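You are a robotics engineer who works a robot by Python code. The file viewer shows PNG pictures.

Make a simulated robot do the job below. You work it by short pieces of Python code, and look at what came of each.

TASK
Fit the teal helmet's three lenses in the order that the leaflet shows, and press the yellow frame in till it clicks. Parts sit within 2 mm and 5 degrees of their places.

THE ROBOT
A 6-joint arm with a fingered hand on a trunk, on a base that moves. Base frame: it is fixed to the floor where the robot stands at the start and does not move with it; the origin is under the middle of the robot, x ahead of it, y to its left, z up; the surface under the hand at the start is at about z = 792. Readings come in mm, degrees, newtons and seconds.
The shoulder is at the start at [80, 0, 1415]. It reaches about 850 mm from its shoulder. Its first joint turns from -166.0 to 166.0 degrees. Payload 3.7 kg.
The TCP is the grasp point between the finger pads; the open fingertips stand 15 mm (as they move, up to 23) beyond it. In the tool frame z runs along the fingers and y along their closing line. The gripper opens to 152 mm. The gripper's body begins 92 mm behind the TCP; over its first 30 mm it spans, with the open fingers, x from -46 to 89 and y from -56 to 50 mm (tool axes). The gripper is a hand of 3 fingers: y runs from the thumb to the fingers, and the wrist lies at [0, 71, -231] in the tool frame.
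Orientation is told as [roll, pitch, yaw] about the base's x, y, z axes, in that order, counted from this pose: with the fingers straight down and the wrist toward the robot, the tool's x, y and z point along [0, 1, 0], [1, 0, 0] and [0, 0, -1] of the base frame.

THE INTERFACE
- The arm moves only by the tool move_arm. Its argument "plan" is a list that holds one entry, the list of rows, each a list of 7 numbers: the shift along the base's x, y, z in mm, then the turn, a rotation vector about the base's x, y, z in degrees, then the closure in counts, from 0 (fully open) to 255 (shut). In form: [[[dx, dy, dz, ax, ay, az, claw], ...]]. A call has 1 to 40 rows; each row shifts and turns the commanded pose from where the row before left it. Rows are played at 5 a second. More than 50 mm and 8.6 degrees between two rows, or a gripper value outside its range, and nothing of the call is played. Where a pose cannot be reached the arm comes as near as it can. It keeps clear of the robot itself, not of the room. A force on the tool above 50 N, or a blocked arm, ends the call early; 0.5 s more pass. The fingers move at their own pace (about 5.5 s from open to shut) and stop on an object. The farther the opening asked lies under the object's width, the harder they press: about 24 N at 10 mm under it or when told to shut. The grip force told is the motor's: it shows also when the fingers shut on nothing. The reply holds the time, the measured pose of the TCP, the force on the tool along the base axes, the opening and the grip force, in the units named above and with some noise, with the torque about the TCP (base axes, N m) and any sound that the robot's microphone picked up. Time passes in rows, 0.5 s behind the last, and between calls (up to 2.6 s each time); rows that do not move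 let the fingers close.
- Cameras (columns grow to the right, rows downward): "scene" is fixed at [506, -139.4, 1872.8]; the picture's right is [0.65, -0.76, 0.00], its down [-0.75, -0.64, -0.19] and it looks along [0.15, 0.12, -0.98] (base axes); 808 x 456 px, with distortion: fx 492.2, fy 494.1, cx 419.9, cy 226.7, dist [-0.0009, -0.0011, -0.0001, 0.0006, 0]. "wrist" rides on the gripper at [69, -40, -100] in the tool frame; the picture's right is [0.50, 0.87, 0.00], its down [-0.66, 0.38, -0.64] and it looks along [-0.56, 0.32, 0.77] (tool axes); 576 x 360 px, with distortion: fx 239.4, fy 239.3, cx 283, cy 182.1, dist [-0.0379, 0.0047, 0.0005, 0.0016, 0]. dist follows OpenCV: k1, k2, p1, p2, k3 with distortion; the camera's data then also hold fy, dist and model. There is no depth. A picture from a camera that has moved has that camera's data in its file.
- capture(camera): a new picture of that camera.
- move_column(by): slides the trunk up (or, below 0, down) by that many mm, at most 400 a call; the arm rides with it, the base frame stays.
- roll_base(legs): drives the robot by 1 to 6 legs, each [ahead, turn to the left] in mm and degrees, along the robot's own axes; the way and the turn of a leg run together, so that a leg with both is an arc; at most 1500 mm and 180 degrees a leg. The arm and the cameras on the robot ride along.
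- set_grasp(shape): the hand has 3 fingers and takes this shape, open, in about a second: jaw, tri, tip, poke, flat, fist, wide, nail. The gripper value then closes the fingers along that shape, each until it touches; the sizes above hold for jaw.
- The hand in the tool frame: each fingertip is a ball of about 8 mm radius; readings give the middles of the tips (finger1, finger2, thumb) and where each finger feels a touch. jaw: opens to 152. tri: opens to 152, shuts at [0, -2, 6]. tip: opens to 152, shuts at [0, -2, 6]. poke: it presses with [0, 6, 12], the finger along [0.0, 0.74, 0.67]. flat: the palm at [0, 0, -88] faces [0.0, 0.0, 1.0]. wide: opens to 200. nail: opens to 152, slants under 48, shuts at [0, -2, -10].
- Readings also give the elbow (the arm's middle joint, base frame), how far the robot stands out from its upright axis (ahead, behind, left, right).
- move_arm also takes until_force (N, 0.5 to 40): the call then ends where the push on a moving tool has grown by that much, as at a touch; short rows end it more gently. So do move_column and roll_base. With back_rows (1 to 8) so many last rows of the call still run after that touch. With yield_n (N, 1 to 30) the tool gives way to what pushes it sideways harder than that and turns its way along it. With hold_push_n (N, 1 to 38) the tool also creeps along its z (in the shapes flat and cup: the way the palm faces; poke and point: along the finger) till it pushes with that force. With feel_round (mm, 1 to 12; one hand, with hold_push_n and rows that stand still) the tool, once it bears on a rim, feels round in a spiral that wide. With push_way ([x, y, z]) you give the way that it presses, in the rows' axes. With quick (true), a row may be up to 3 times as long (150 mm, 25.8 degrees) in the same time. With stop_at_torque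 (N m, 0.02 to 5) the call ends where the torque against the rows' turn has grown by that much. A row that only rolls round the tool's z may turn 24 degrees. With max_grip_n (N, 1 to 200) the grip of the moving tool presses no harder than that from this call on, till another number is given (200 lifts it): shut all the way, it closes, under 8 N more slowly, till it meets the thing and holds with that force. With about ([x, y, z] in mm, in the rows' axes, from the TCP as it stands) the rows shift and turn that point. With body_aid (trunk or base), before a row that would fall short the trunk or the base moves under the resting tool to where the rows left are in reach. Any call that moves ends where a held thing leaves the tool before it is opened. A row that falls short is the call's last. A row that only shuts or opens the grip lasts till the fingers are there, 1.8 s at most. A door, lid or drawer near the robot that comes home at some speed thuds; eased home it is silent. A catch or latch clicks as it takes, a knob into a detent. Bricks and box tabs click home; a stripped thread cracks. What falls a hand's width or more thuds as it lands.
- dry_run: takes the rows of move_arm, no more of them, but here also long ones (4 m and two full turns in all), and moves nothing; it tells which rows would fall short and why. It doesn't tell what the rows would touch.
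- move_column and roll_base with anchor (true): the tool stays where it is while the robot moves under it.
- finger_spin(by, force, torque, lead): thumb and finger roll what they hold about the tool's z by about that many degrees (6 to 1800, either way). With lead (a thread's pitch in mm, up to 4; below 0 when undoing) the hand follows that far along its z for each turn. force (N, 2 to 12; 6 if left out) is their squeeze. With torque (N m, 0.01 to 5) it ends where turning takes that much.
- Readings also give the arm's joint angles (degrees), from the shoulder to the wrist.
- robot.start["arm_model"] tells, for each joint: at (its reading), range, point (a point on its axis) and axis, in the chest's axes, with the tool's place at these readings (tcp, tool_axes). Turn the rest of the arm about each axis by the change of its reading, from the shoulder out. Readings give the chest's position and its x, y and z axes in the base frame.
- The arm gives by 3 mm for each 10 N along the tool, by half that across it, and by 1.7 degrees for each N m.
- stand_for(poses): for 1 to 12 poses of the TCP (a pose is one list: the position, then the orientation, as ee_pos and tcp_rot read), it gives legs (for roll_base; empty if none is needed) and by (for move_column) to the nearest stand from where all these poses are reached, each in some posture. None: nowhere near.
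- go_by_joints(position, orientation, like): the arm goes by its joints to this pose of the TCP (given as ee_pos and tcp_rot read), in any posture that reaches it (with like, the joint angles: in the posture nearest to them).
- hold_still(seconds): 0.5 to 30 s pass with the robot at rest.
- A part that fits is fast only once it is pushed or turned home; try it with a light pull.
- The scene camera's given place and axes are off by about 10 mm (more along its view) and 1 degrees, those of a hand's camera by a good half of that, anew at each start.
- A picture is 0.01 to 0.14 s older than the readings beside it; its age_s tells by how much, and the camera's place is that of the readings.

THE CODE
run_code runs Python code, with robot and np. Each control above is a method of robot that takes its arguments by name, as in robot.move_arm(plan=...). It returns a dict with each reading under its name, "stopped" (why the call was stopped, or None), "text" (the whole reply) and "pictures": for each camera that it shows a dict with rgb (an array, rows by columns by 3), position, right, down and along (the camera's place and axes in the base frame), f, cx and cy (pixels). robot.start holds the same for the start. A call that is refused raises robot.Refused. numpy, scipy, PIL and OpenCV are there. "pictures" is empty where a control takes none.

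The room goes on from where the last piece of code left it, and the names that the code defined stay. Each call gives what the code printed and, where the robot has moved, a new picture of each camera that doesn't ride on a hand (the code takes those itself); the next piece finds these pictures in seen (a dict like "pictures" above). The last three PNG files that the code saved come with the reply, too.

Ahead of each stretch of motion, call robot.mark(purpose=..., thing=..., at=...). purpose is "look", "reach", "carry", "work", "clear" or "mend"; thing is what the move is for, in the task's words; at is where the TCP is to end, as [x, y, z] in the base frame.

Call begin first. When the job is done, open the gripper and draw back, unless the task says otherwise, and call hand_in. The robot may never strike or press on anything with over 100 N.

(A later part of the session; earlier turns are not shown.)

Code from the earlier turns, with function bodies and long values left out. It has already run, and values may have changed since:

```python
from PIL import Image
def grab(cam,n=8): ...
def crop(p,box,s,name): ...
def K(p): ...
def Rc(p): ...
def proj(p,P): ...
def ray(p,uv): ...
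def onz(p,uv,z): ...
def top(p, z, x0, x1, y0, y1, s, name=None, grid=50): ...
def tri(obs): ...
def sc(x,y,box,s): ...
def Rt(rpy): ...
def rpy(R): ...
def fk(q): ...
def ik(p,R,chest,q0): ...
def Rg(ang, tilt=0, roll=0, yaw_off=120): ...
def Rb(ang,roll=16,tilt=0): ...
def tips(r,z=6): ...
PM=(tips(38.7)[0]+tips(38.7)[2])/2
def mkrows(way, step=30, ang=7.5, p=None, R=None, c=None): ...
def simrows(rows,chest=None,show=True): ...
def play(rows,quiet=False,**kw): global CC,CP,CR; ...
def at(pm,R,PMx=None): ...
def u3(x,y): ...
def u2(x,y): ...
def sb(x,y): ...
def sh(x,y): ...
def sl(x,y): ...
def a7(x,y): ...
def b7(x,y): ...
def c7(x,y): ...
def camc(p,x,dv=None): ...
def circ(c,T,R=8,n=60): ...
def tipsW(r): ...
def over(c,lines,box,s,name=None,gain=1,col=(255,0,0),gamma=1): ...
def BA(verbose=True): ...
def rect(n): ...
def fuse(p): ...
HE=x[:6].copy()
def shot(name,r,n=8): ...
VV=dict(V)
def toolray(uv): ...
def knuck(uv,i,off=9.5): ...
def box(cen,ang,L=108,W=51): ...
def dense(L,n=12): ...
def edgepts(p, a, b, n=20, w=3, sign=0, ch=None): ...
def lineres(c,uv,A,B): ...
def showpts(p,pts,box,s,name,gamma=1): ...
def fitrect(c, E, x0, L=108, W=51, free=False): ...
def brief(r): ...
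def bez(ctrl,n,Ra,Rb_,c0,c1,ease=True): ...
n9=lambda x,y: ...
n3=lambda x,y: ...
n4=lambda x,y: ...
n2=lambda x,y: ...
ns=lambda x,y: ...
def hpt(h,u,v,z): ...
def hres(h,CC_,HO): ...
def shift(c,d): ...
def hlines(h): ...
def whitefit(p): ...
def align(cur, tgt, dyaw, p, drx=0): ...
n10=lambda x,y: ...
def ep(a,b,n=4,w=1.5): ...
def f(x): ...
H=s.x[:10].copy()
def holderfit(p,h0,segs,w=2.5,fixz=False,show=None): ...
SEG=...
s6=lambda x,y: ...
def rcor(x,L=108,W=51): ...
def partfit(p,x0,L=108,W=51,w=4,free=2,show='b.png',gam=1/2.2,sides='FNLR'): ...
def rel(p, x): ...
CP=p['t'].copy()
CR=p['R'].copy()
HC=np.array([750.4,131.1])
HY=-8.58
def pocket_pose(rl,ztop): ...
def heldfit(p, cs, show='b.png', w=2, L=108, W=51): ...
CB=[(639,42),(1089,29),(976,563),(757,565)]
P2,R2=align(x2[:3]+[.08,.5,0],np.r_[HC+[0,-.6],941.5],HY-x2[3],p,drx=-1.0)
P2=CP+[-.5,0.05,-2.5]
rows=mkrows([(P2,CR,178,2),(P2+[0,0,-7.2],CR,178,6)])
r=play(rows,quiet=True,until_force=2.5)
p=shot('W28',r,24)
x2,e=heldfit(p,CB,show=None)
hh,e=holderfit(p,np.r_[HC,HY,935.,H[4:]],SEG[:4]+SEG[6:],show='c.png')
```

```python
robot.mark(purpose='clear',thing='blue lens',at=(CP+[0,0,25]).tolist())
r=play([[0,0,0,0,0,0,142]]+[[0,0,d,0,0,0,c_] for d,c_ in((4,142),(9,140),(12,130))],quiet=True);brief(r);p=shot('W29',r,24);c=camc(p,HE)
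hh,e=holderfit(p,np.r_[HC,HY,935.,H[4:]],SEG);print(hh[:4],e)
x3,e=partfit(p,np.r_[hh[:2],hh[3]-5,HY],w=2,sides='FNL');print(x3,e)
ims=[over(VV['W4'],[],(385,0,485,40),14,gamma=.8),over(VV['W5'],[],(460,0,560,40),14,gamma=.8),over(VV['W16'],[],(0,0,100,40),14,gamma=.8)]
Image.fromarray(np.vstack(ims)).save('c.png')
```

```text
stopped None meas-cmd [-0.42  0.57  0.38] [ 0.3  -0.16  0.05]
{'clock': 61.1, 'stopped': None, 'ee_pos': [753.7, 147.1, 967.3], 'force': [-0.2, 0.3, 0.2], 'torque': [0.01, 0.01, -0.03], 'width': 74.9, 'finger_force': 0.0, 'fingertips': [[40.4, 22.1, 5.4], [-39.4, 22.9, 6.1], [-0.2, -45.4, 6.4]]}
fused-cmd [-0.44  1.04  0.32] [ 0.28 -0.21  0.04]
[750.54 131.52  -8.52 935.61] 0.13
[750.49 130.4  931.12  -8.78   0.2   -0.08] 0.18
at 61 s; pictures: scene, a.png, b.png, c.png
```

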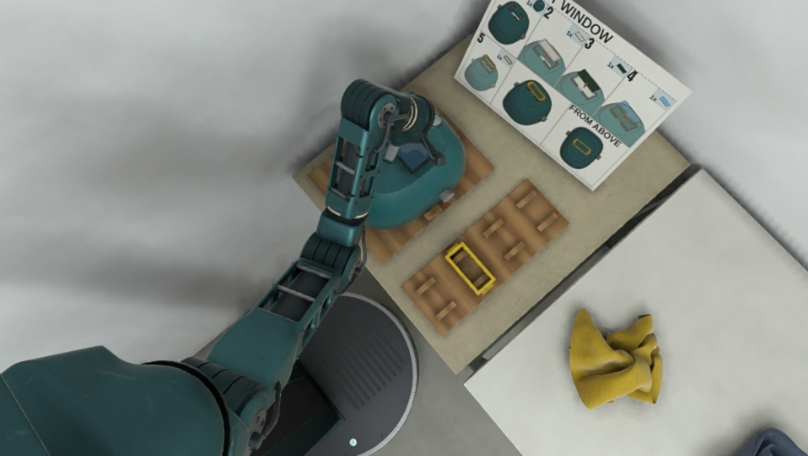

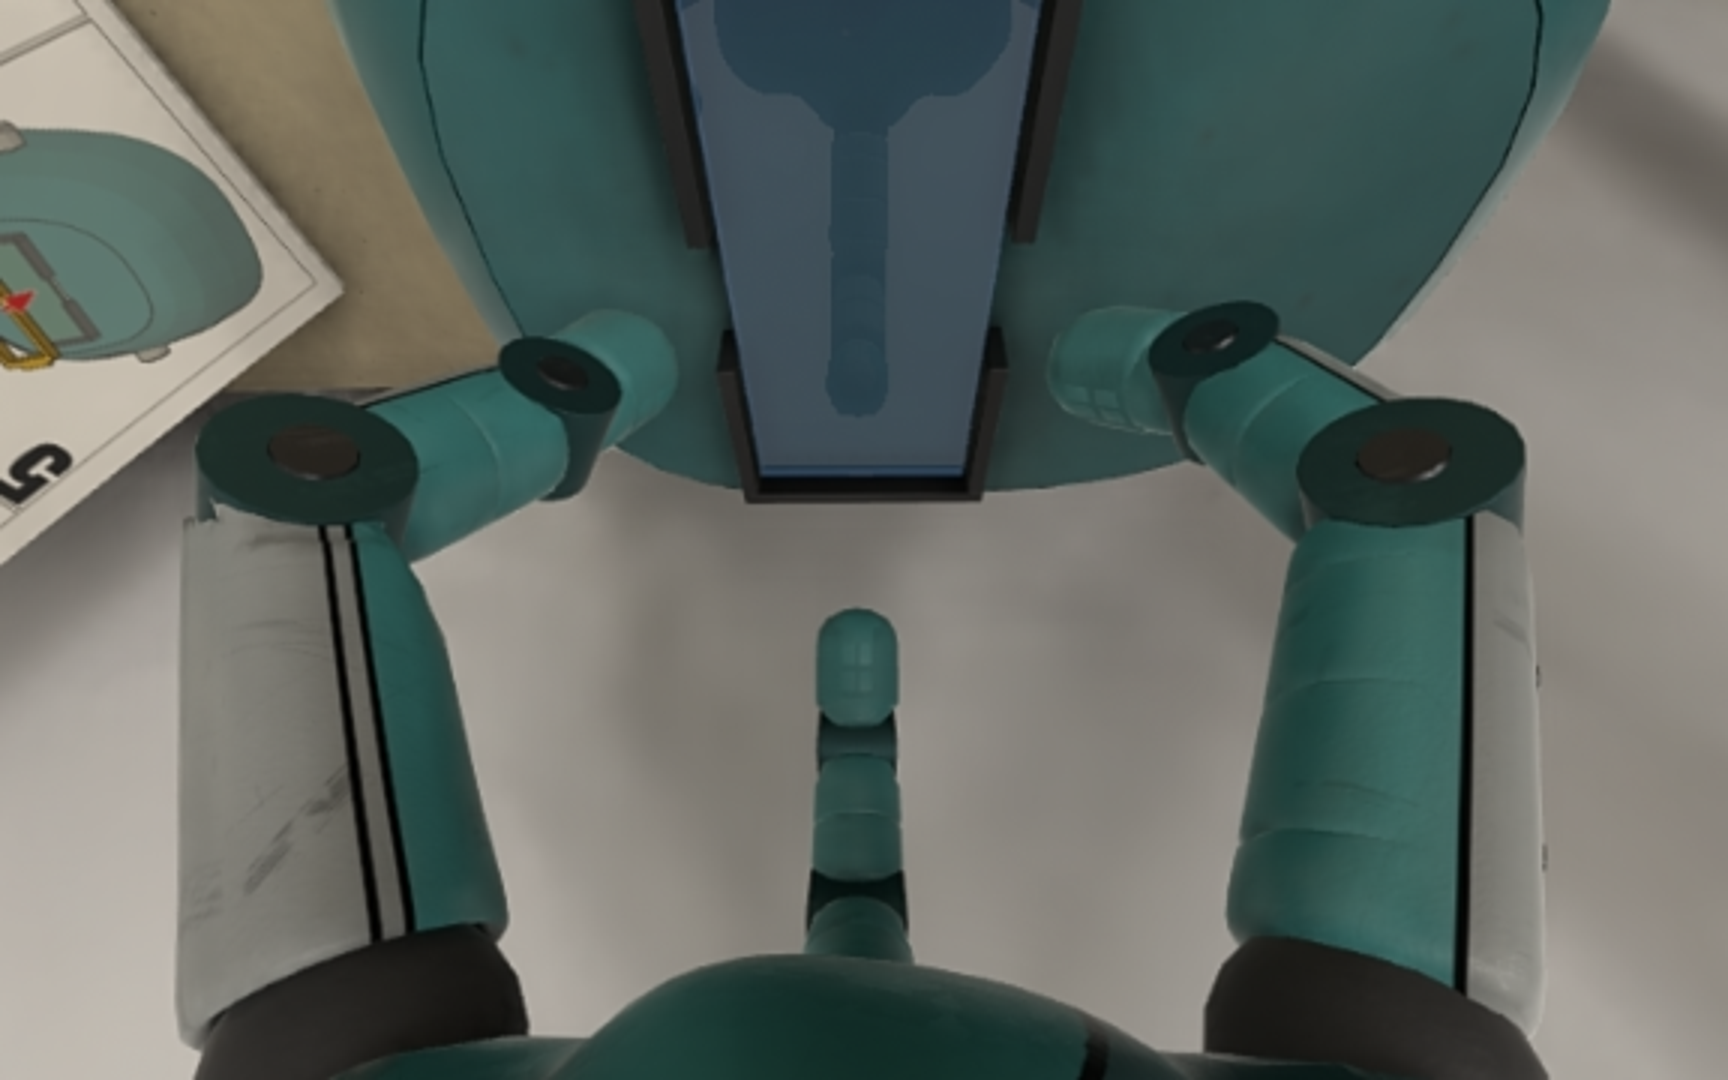

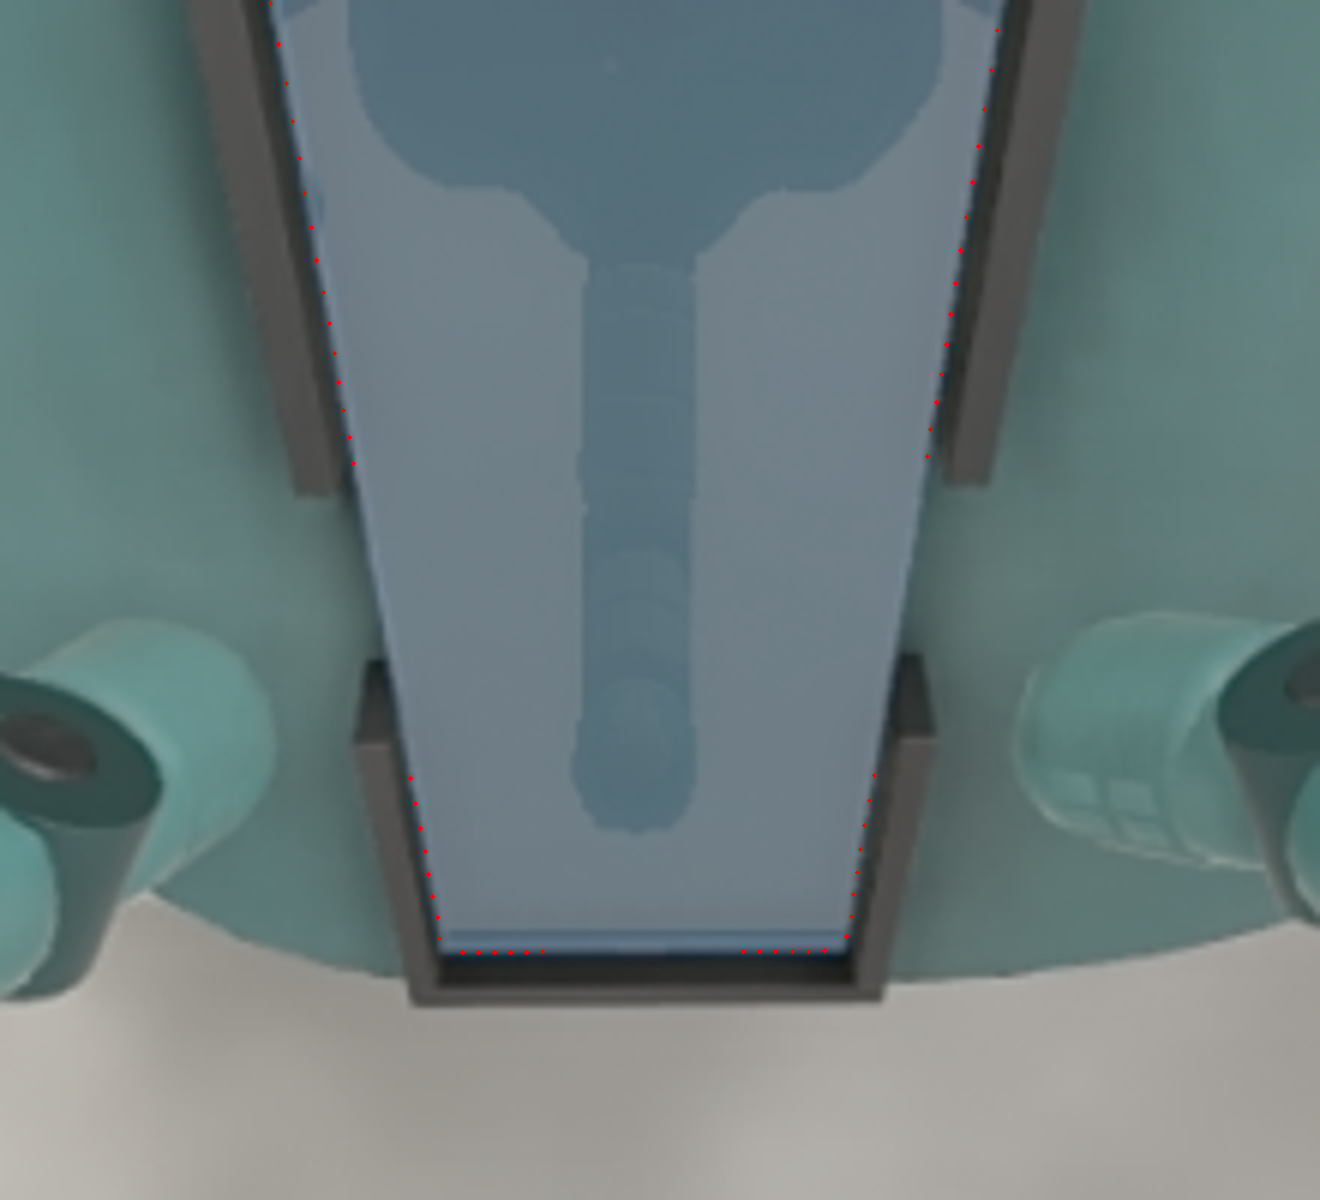

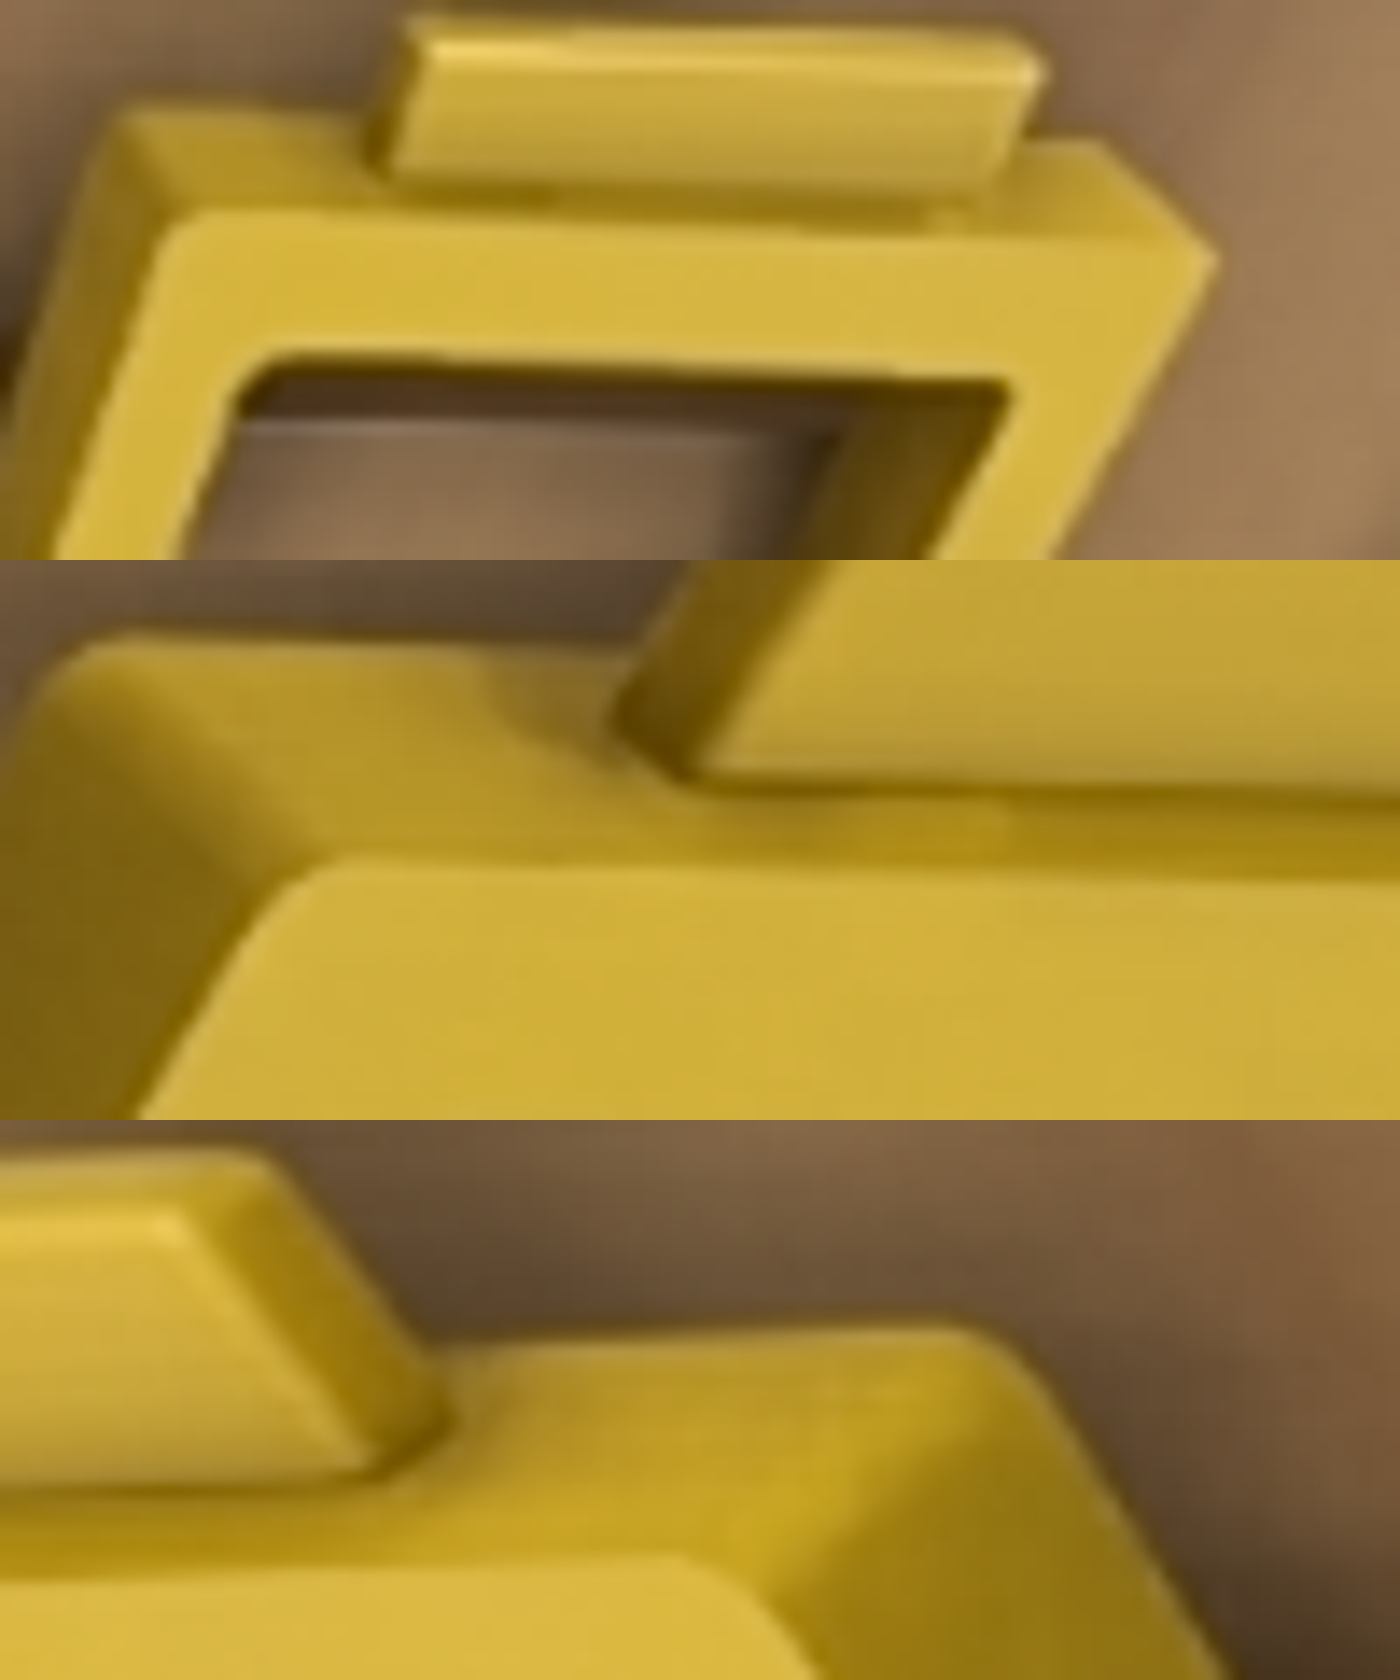

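```python
GY=np.array([660.2,-128.4,806.3]);RY=Rb(-8.7,17);g=at(GY,RY)
rows=mkrows(bez([CP,CP+[-20,-120,28],g+[8,0,170],g+[0,0,24]],13,CR,RY,130,130)+[(g,RY,130,3)]);simrows(rows)
robot.mark(purpose='reach',thing='yellow frame',at=g.tolist())
r=play(rows,quiet=True);brief(r);p=shot('W30',r,16)
x2,e=partfit(p,np.r_[GY+[0,0,3],-8.6]);print(x2,e,rel(p,x2))
S3=grab('scene',12);crop(S3,(365,105,445,185),10,'c.png')
```

```text
[752. 134. 970.] [-13.  -7. 141.] 130 [ -27.   32.   99.  -22. -103. -127.] 0.0
[748. 115. 973.] [-13.  -8. 141.] 130 [ -25.   31.  102.  -21. -104. -129.] 0.0
[742.  91. 977.] [-13.  -8. 141.] 130 [ -22.   30.  105.  -19. -105. -132.] 0.0
[734.  62. 979.] [-13.  -8. 141.] 130 [ -18.   29.  109.  -17. -106. -135.] 0.0
[724.  29. 980.] [-14.  -8. 142.] 130 [ -13.   27.  113.  -15. -107. -139.] 0.0
[712.  -5. 975.] [-14.  -8. 142.] 130 [  -8.   24.  116.  -11. -107. -142.] 0.0
[700. -39. 965.] [-14.  -8. 142.] 130 [  -3.   22.  118.   -8. -106. -146.] 0.0
[687. -68. 948.] [-14.  -8. 142.] 130 [   3.   19.  118.   -5. -103. -149.] 0.0
[677. -90. 924.] [-14.  -8. 142.] 130 [   7.   16.  117.   -2.  -98. -152.] 0.0
[ 670. -103.  898.] [-15.  -8. 142.] 130 [   9.   13.  114.   -0.  -93. -153.] 0.0
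[ 666. -109.  874.] [-15.  -8. 142.] 130 [  11.   11.  111.    1.  -88. -154.] 0.0
[ 664. -111.  855.] [-15.  -8. 142.] 130 [  11.    9.  109.    1.  -84. -155.] 0.0
[ 663. -112.  842.] [-15.  -8. 142.] 130 [  11.    8.  107.    1.  -81. -155.] 0.0
[ 663. -112.  834.] [-15.  -8. 142.] 130 [  11.    8.  106.    1.  -80. -155.] 0.0
[ 663. -112.  826.] [-15.  -8. 142.] 130 [  11.    8.  104.    1.  -78. -155.] 0.0
[ 663. -112.  818.] [-15.  -8. 142.] 130 [  11.    7.  103.    1.  -76. -155.] 0.0
stopped None meas-cmd [ 0.17 -0.86  0.2 ] [0.02 0.23 0.22]
{'clock': 64.9, 'stopped': None, 'ee_pos': [662.9, -112.7, 817.9], 'force': [-0.4, 0.4, -0.2], 'torque': [0.0, 0.02, -0.01], 'width': 75.0, 'finger_force': 0.0, 'fingertips': [[40.4, 22.1, 5.4], [-39.4, 22.9, 6.1], [-0.2, -45.4, 6.4]]}
fused-cmd [-0.47 -0.6   0.26] [-0.05  0.22  0.21]
[ 659.91 -136.    811.53   -8.55   -0.18   -0.15] 0.29 [ 1.19 -6.88  4.95 -0.06]
at 65 s; pictures: scene, a.png, b.png, c.png
```

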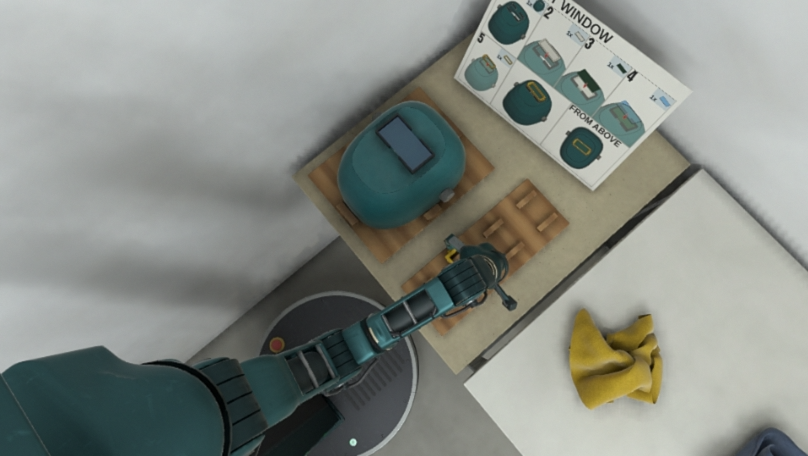

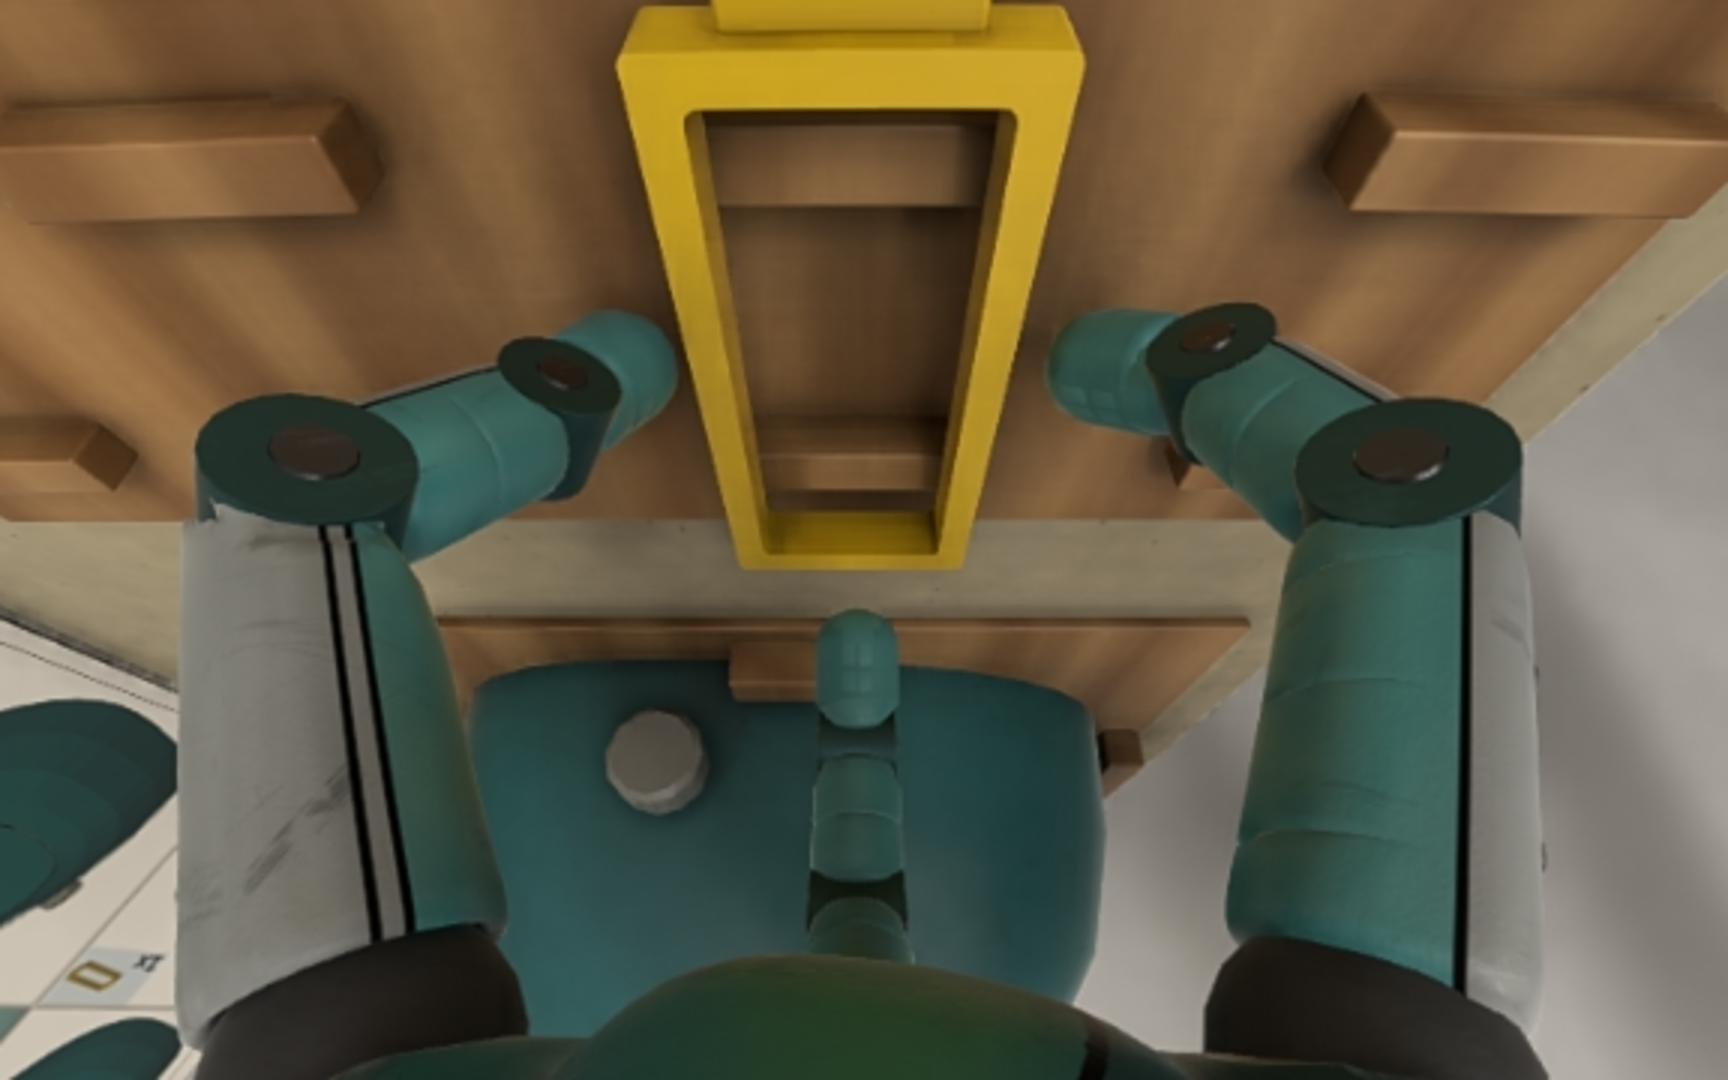

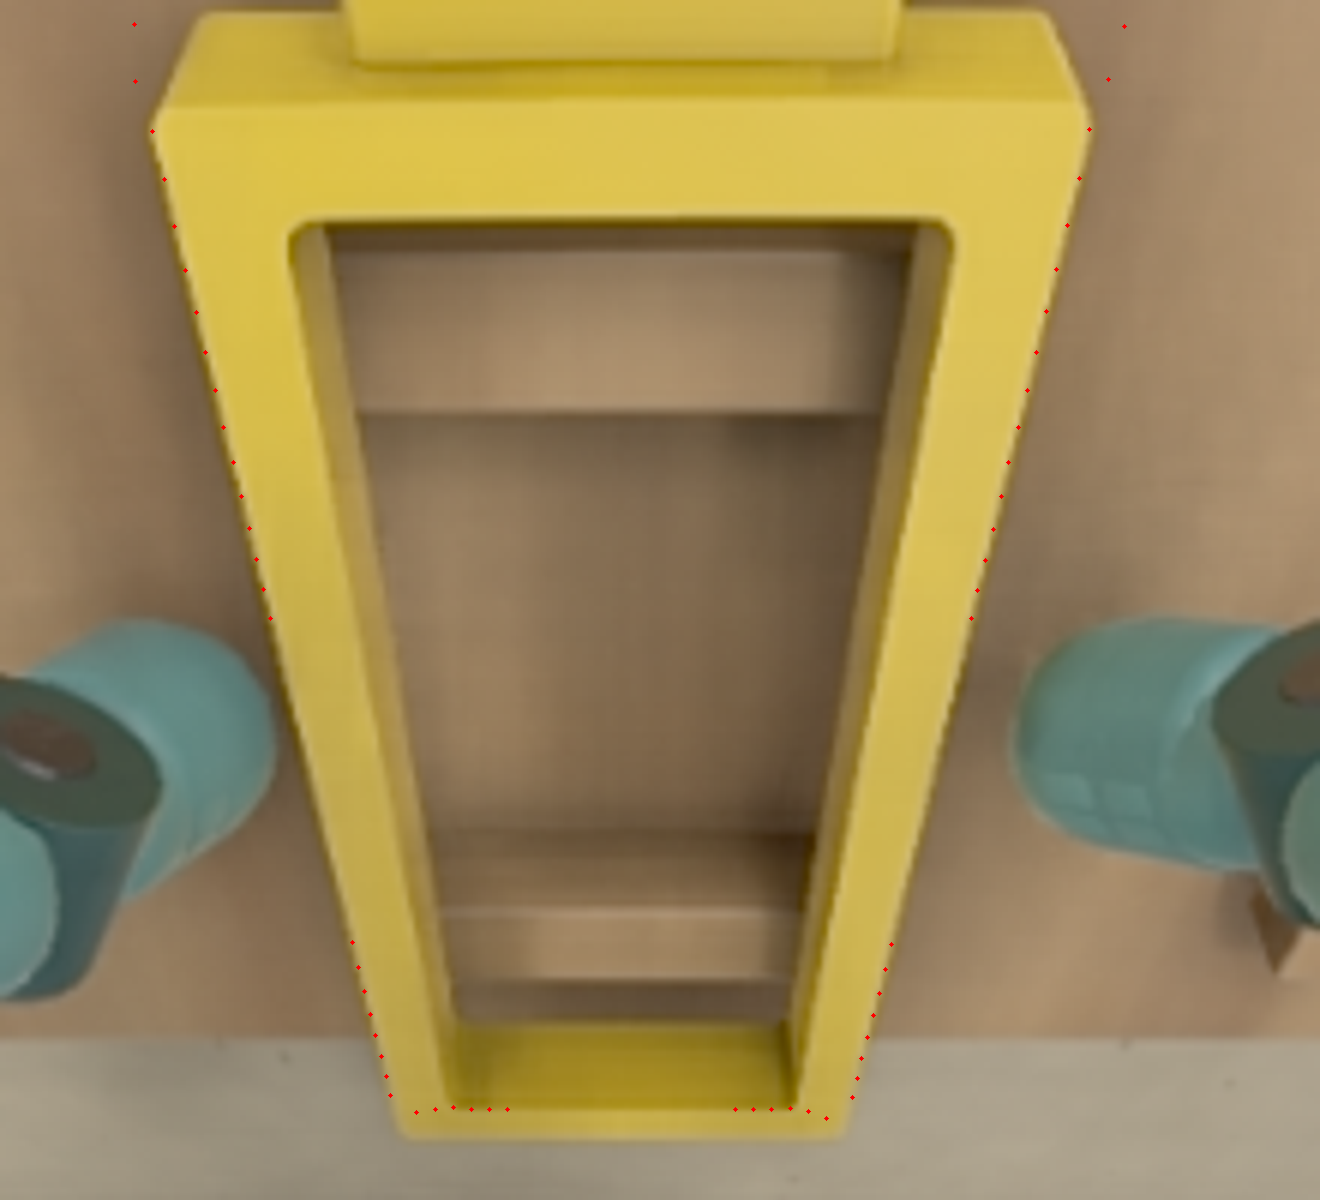

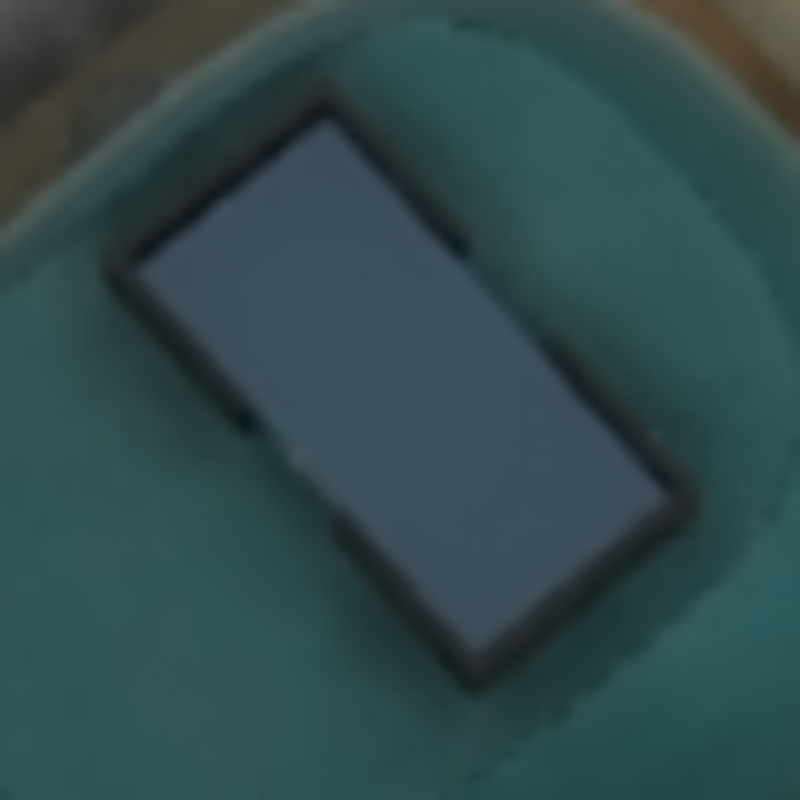

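```python
CY=[(613,51),(1089,50),(962,570),(741,570)]
x2,e=heldfit(p,CY,w=1.6);print(x2,e,rel(p,x2))
c=camc(p,HE);q=rcor(x2)
def onend(uv,vv):
    d=ray(c,uv)[0];n=q(0,1)-q(0,0);n/=np.linalg.norm(n);t=((q(0,vv/54)-c['position'])@n)/(d@n);Q=c['position']+t*d;return Q[2]-q(0,vv/54)[2]
print('bottom',onend(s6(270,13),-54),onend(s6(980,11),-54),'tab top',onend(s6(620,62),-54),'inner bottom',onend(s6(620,1023),48),onend(s6(620,1109),48))
```

```text
[ 660.82 -129.68  811.51   -8.53   -0.15   -0.43] 0.1 [ 1.16 -0.5   4.92 -0.04]
bottom -11.613414692558422 -11.682205341230656 tab top -4.570155456038833 inner bottom -12.16169595013207 -0.3073071437681847
at 65 s; pictures: b.png
```

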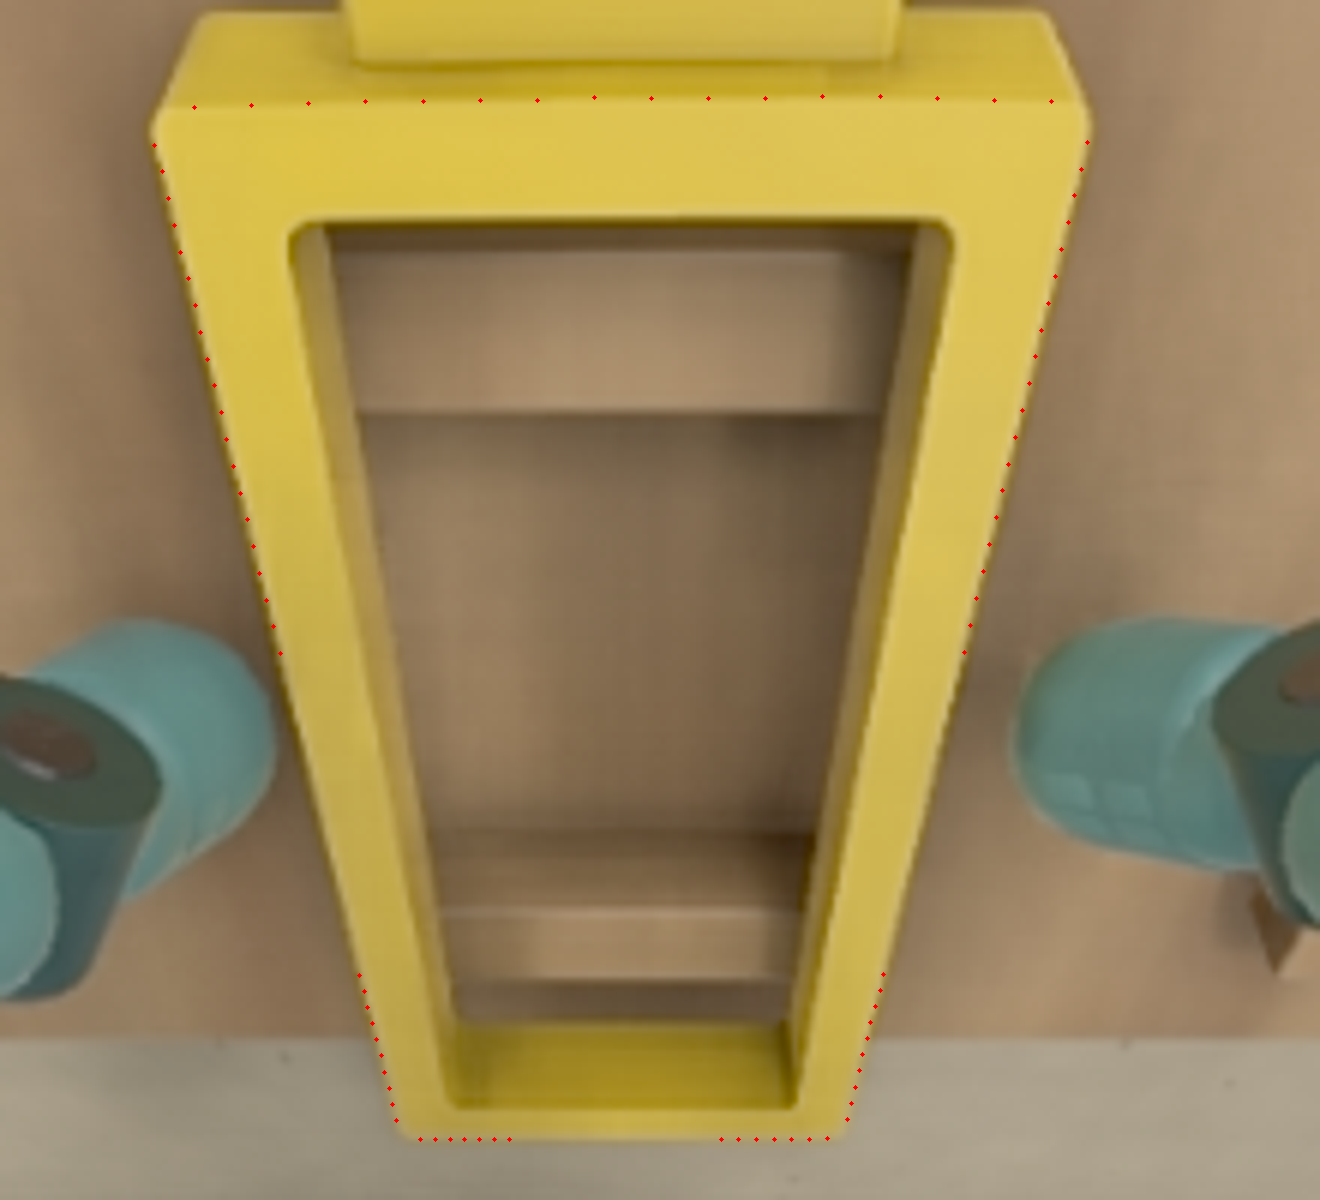

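```python
robot.mark(purpose='reach',thing='yellow frame',at=(CP+[1.2,-.4,2]).tolist())
r=play([[1.2,-.4,2,0,0,0,136],[0,0,0,0,0,0,142]]+[[0,0,0,0,0,0,178]]*4,quiet=True,max_grip_n=5);brief(r)
if r['touch'][0] is not None and r['touch'][2] is not None and r['touch'][1] is None and r['finger_force']>3.5:
    robot.mark(purpose='carry',thing='yellow frame',at=(CP+[0,0,26]).tolist())
    r=play([[0,0,d,0,0,0,178] for d in (2,4,6,7,7)],quiet=True);brief(r)
p=shot('W31',r,16)
```

```text
stopped None meas-cmd [ 0.07  0.64 -0.3 ] [-0.04  0.15  0.22]
{'clock': 66.9, 'stopped': None, 'ee_pos': [664.0, -111.6, 819.4], 'force': [0.0, -0.3, -0.4], 'mean force': [-0.05, -0.13, 0.14], 'torque': [0.01, 0.0, -0.01], 'width': 54.3, 'finger_force': 5.4, 'fingertips': [[32.6, 17.9, 6.0], [-23.5, 14.5, 4.1], [-0.3, -36.3, 5.5]], 'touch': [[28.9, 12.8, 5.8], None, [2.3, -31.2, 6.7]]}
stopped None meas-cmd [-0.23  0.44  1.  ] [-0.17 -0.01  0.12]
{'clock': 68.2, 'stopped': None, 'ee_pos': [663.7, -111.8, 846.7], 'force': [-0.1, -0.1, 0.2], 'torque': [-0.01, 0.01, -0.01], 'width': 54.3, 'finger_force': 4.7, 'fingertips': [[32.6, 17.9, 6.0], [-23.5, 14.5, 4.1], [-0.3, -36.3, 5.5]], 'touch': [[29.2, 12.6, 6.4], None, [3.2, -31.5, 6.3]]}
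fused-cmd [-0.5   0.18  0.61] [-0.14  0.02  0.06]
at 68 s; pictures: scene, a.png
```

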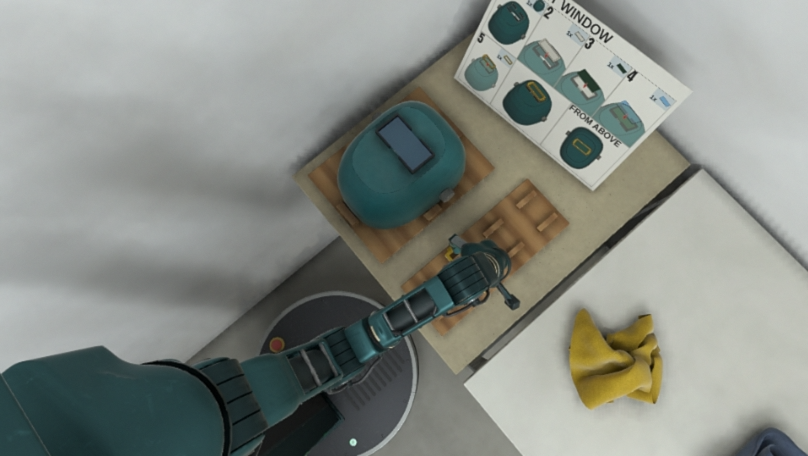

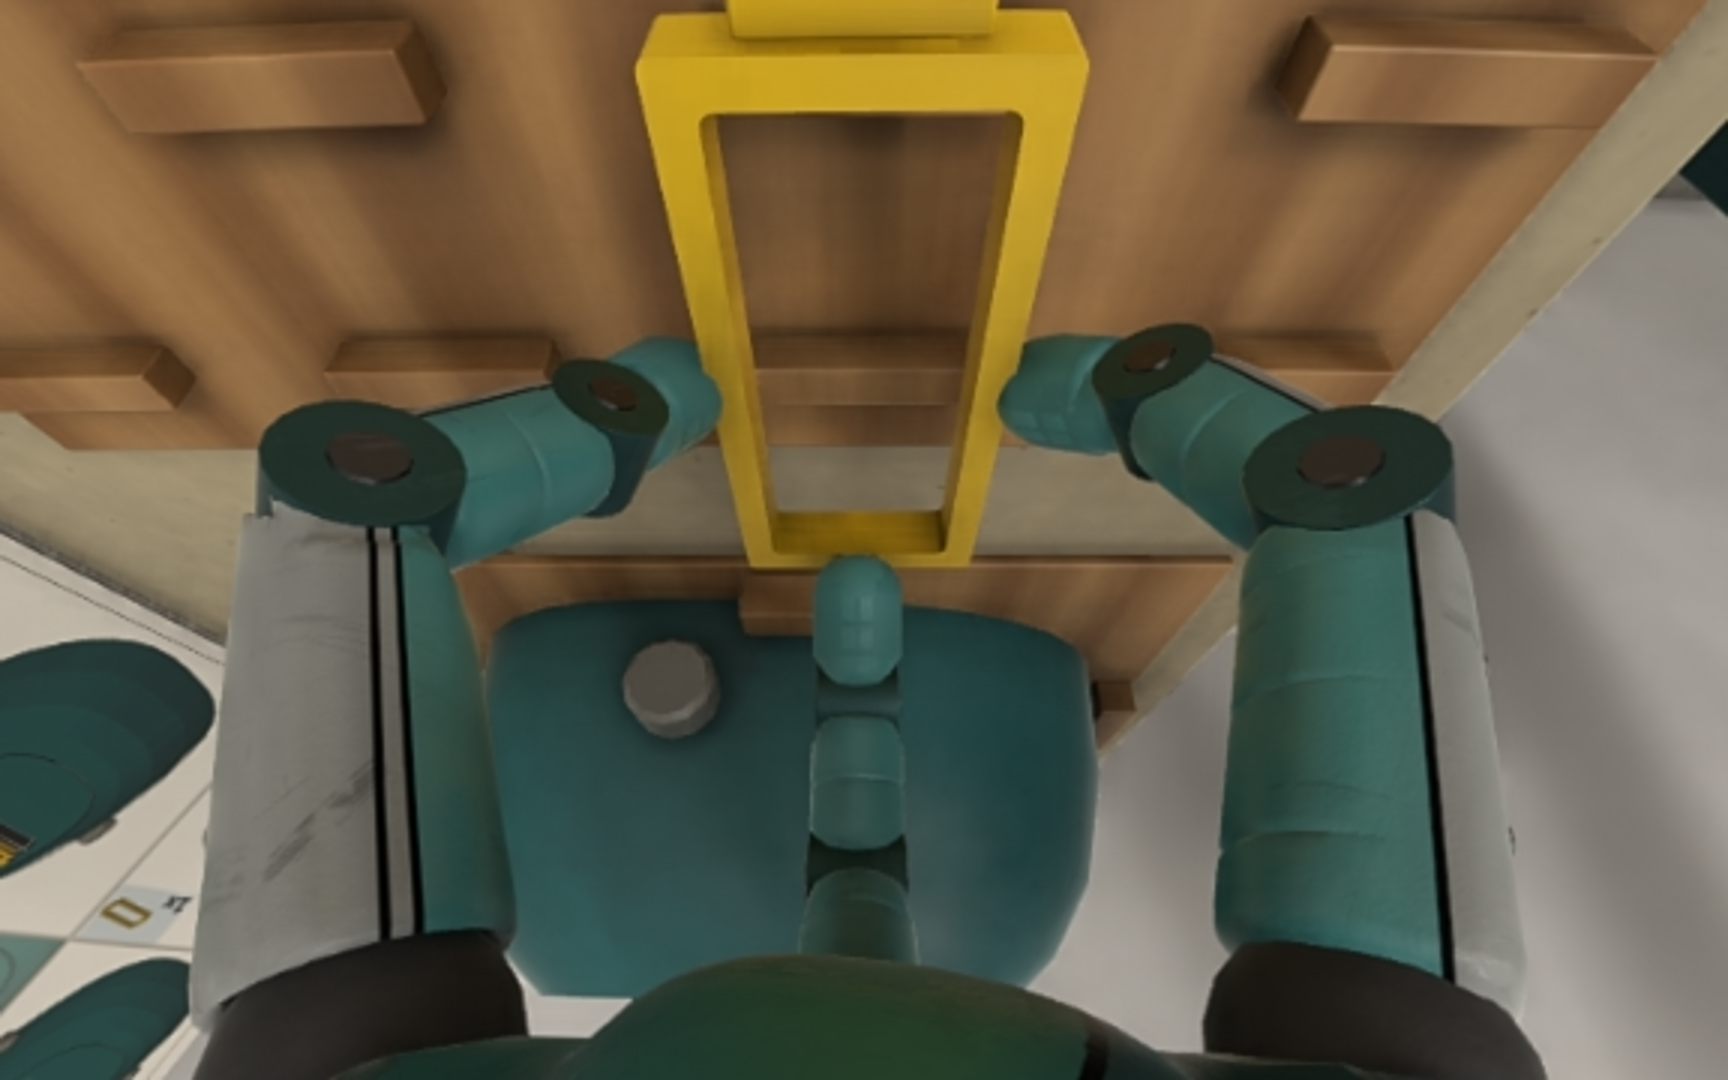

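```python
CY=[(633,58),(1092,53),(970,568),(751,569)]
x2,e=heldfit(p,CY,w=1.6);print(x2,e,rel(p,x2))
P2,R2=align(x2[:3],np.r_[HC+[0,-.2],951],HY-x2[3],p,drx=-x2[4])
P2=P2+(p['t']-CP)-[.2,.6,0]
rows=mkrows(bez([CP,CP+[8,0,150],P2+[-20,-135,55],P2+[0,0,14]],16,CR,R2,178,178)+[(P2,R2,178,3)]);simrows(rows)
print(robot.dry_run(plan=[rows])['text'])
```

```text
[ 660.67 -127.69  838.03   -8.3     0.25   -0.46] 0.08 [-0.38  0.92  3.08  0.34]
[ 665. -112.  856.] [-15.  -8. 142.] 178 [  11.   10.  109.    1.  -84. -155.] 0.0
[ 666. -111.  870.] [-15.  -8. 142.] 178 [  11.   11.  111.    1.  -87. -155.] 0.0
[ 668. -108.  889.] [-15.  -8. 142.] 178 [  10.   12.  113.    1.  -91. -154.] 0.0
[ 672. -102.  910.] [-15.  -8. 142.] 178 [   9.   14.  115.   -0.  -95. -153.] 0.0
[678. -92. 933.] [-15.  -8. 142.] 178 [   7.   17.  117.   -1. -100. -152.] 0.0
[686. -75. 955.] [-15.  -8. 142.] 178 [   4.   20.  118.   -3. -104. -150.] 0.0
[696. -53. 972.] [-15.  -8. 142.] 178 [   0.   22.  119.   -5. -107. -147.] 0.0
[707. -26. 984.] [-15.  -8. 142.] 178 [  -4.   25.  118.   -8. -109. -145.] 0.0
[717.   2. 990.] [-15.  -8. 142.] 178 [  -8.   27.  116.  -11. -109. -142.] 0.0
[726.  31. 992.] [-15.  -8. 142.] 178 [ -13.   28.  113.  -13. -109. -139.] 0.0
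[734.  58. 991.] [-15.  -8. 142.] 178 [ -17.   29.  111.  -15. -108. -136.] 0.0
[741.  83. 988.] [-15.  -8. 142.] 178 [ -20.   30.  108.  -17. -107. -133.] 0.0
[746. 104. 984.] [-15.  -8. 142.] 178 [ -23.   31.  105.  -18. -105. -131.] 0.0
[749. 122. 980.] [-15.  -8. 142.] 178 [ -25.   32.  102.  -19. -104. -129.] 0.0
[752. 136. 976.] [-15.  -8. 142.] 178 [ -27.   33.  100.  -20. -103. -127.] 0.0
[753. 146. 973.] [-15.  -8. 142.] 178 [ -28.   33.   99.  -21. -102. -126.] 0.0
[753. 146. 969.] [-15.  -8. 142.] 178 [ -28.   32.   98.  -21. -102. -125.] 0.0
[753. 146. 964.] [-15.  -8. 142.] 178 [ -28.   32.   98.  -21. -101. -125.] 0.0
[753. 146. 959.] [-15.  -8. 142.] 178 [ -28.   32.   98.  -21. -100. -125.] 0.0
every row is in reach
fingertips at the last pose, as now bent (base frame): [[719.0, 135.0, 948.0], [757.0, 174.0, 964.0], [781.0, 126.0, 949.0]]
at 68 s; pictures: scene, b.png
```

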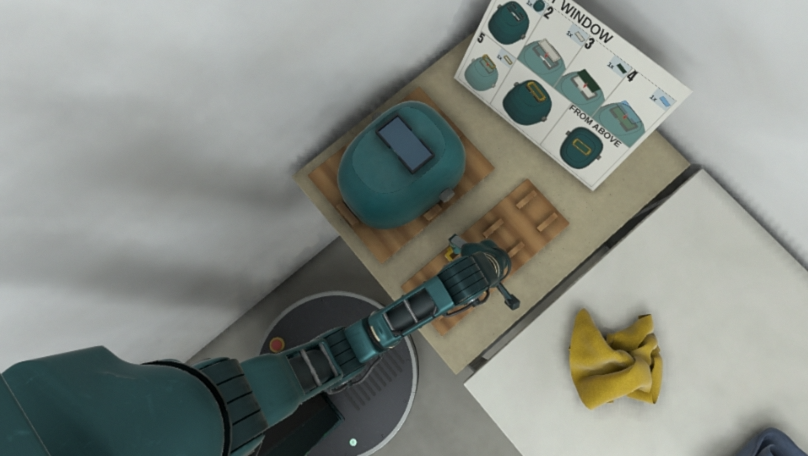

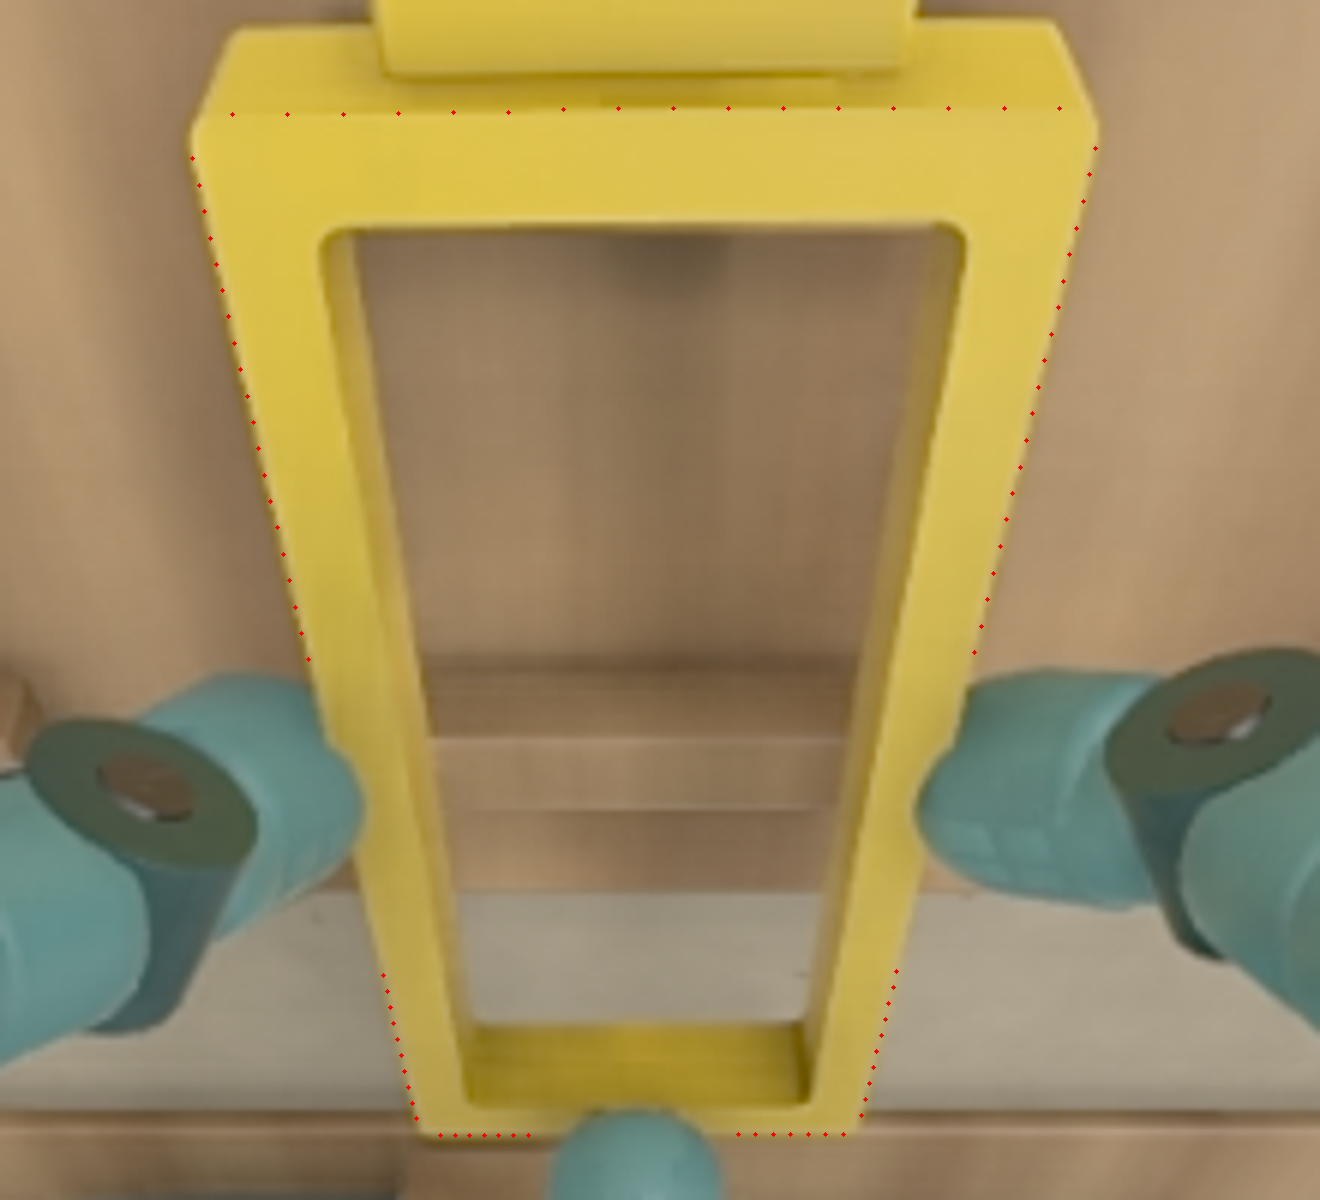

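```python
robot.mark(purpose='carry',thing='yellow frame',at=P2.tolist())
r=play(rows,quiet=True);brief(r)
p=shot('W32',r,24);x2,e=heldfit(p,CY,w=1.8);print(x2,e,rel(p,x2))
hh,e=holderfit(p,np.r_[HC,HY,935.,H[4:]],SEG[:4],w=1.5,show='c.png');print(hh[:4],e)
```

```text
stopped None meas-cmd [-0.34  1.35 -0.41] [ 0.44 -0.07 -0.14]
{'clock': 72.5, 'stopped': None, 'ee_pos': [752.7, 147.3, 958.8], 'force': [0.9, -0.7, -1.0], 'torque': [-0.02, 0.02, 0.01], 'width': 53.6, 'finger_force': 4.5, 'fingertips': [[32.6, 17.9, 6.0], [-23.5, 14.5, 4.1], [-0.3, -36.3, 5.5]], 'touch': [[28.0, 12.7, 6.4], None, [3.1, -31.1, 6.1]]}
fused-cmd [-0.39  1.14 -0.32] [ 0.37 -0.02 -0.08]
[749.83 131.47 950.52  -8.78   0.37  -0.35] 0.1 [-0.32  0.86  3.06  0.28]
[749.84 131.24  -8.77 934.29] 0.12
at 72 s; pictures: scene, a.png, b.png, c.png
```

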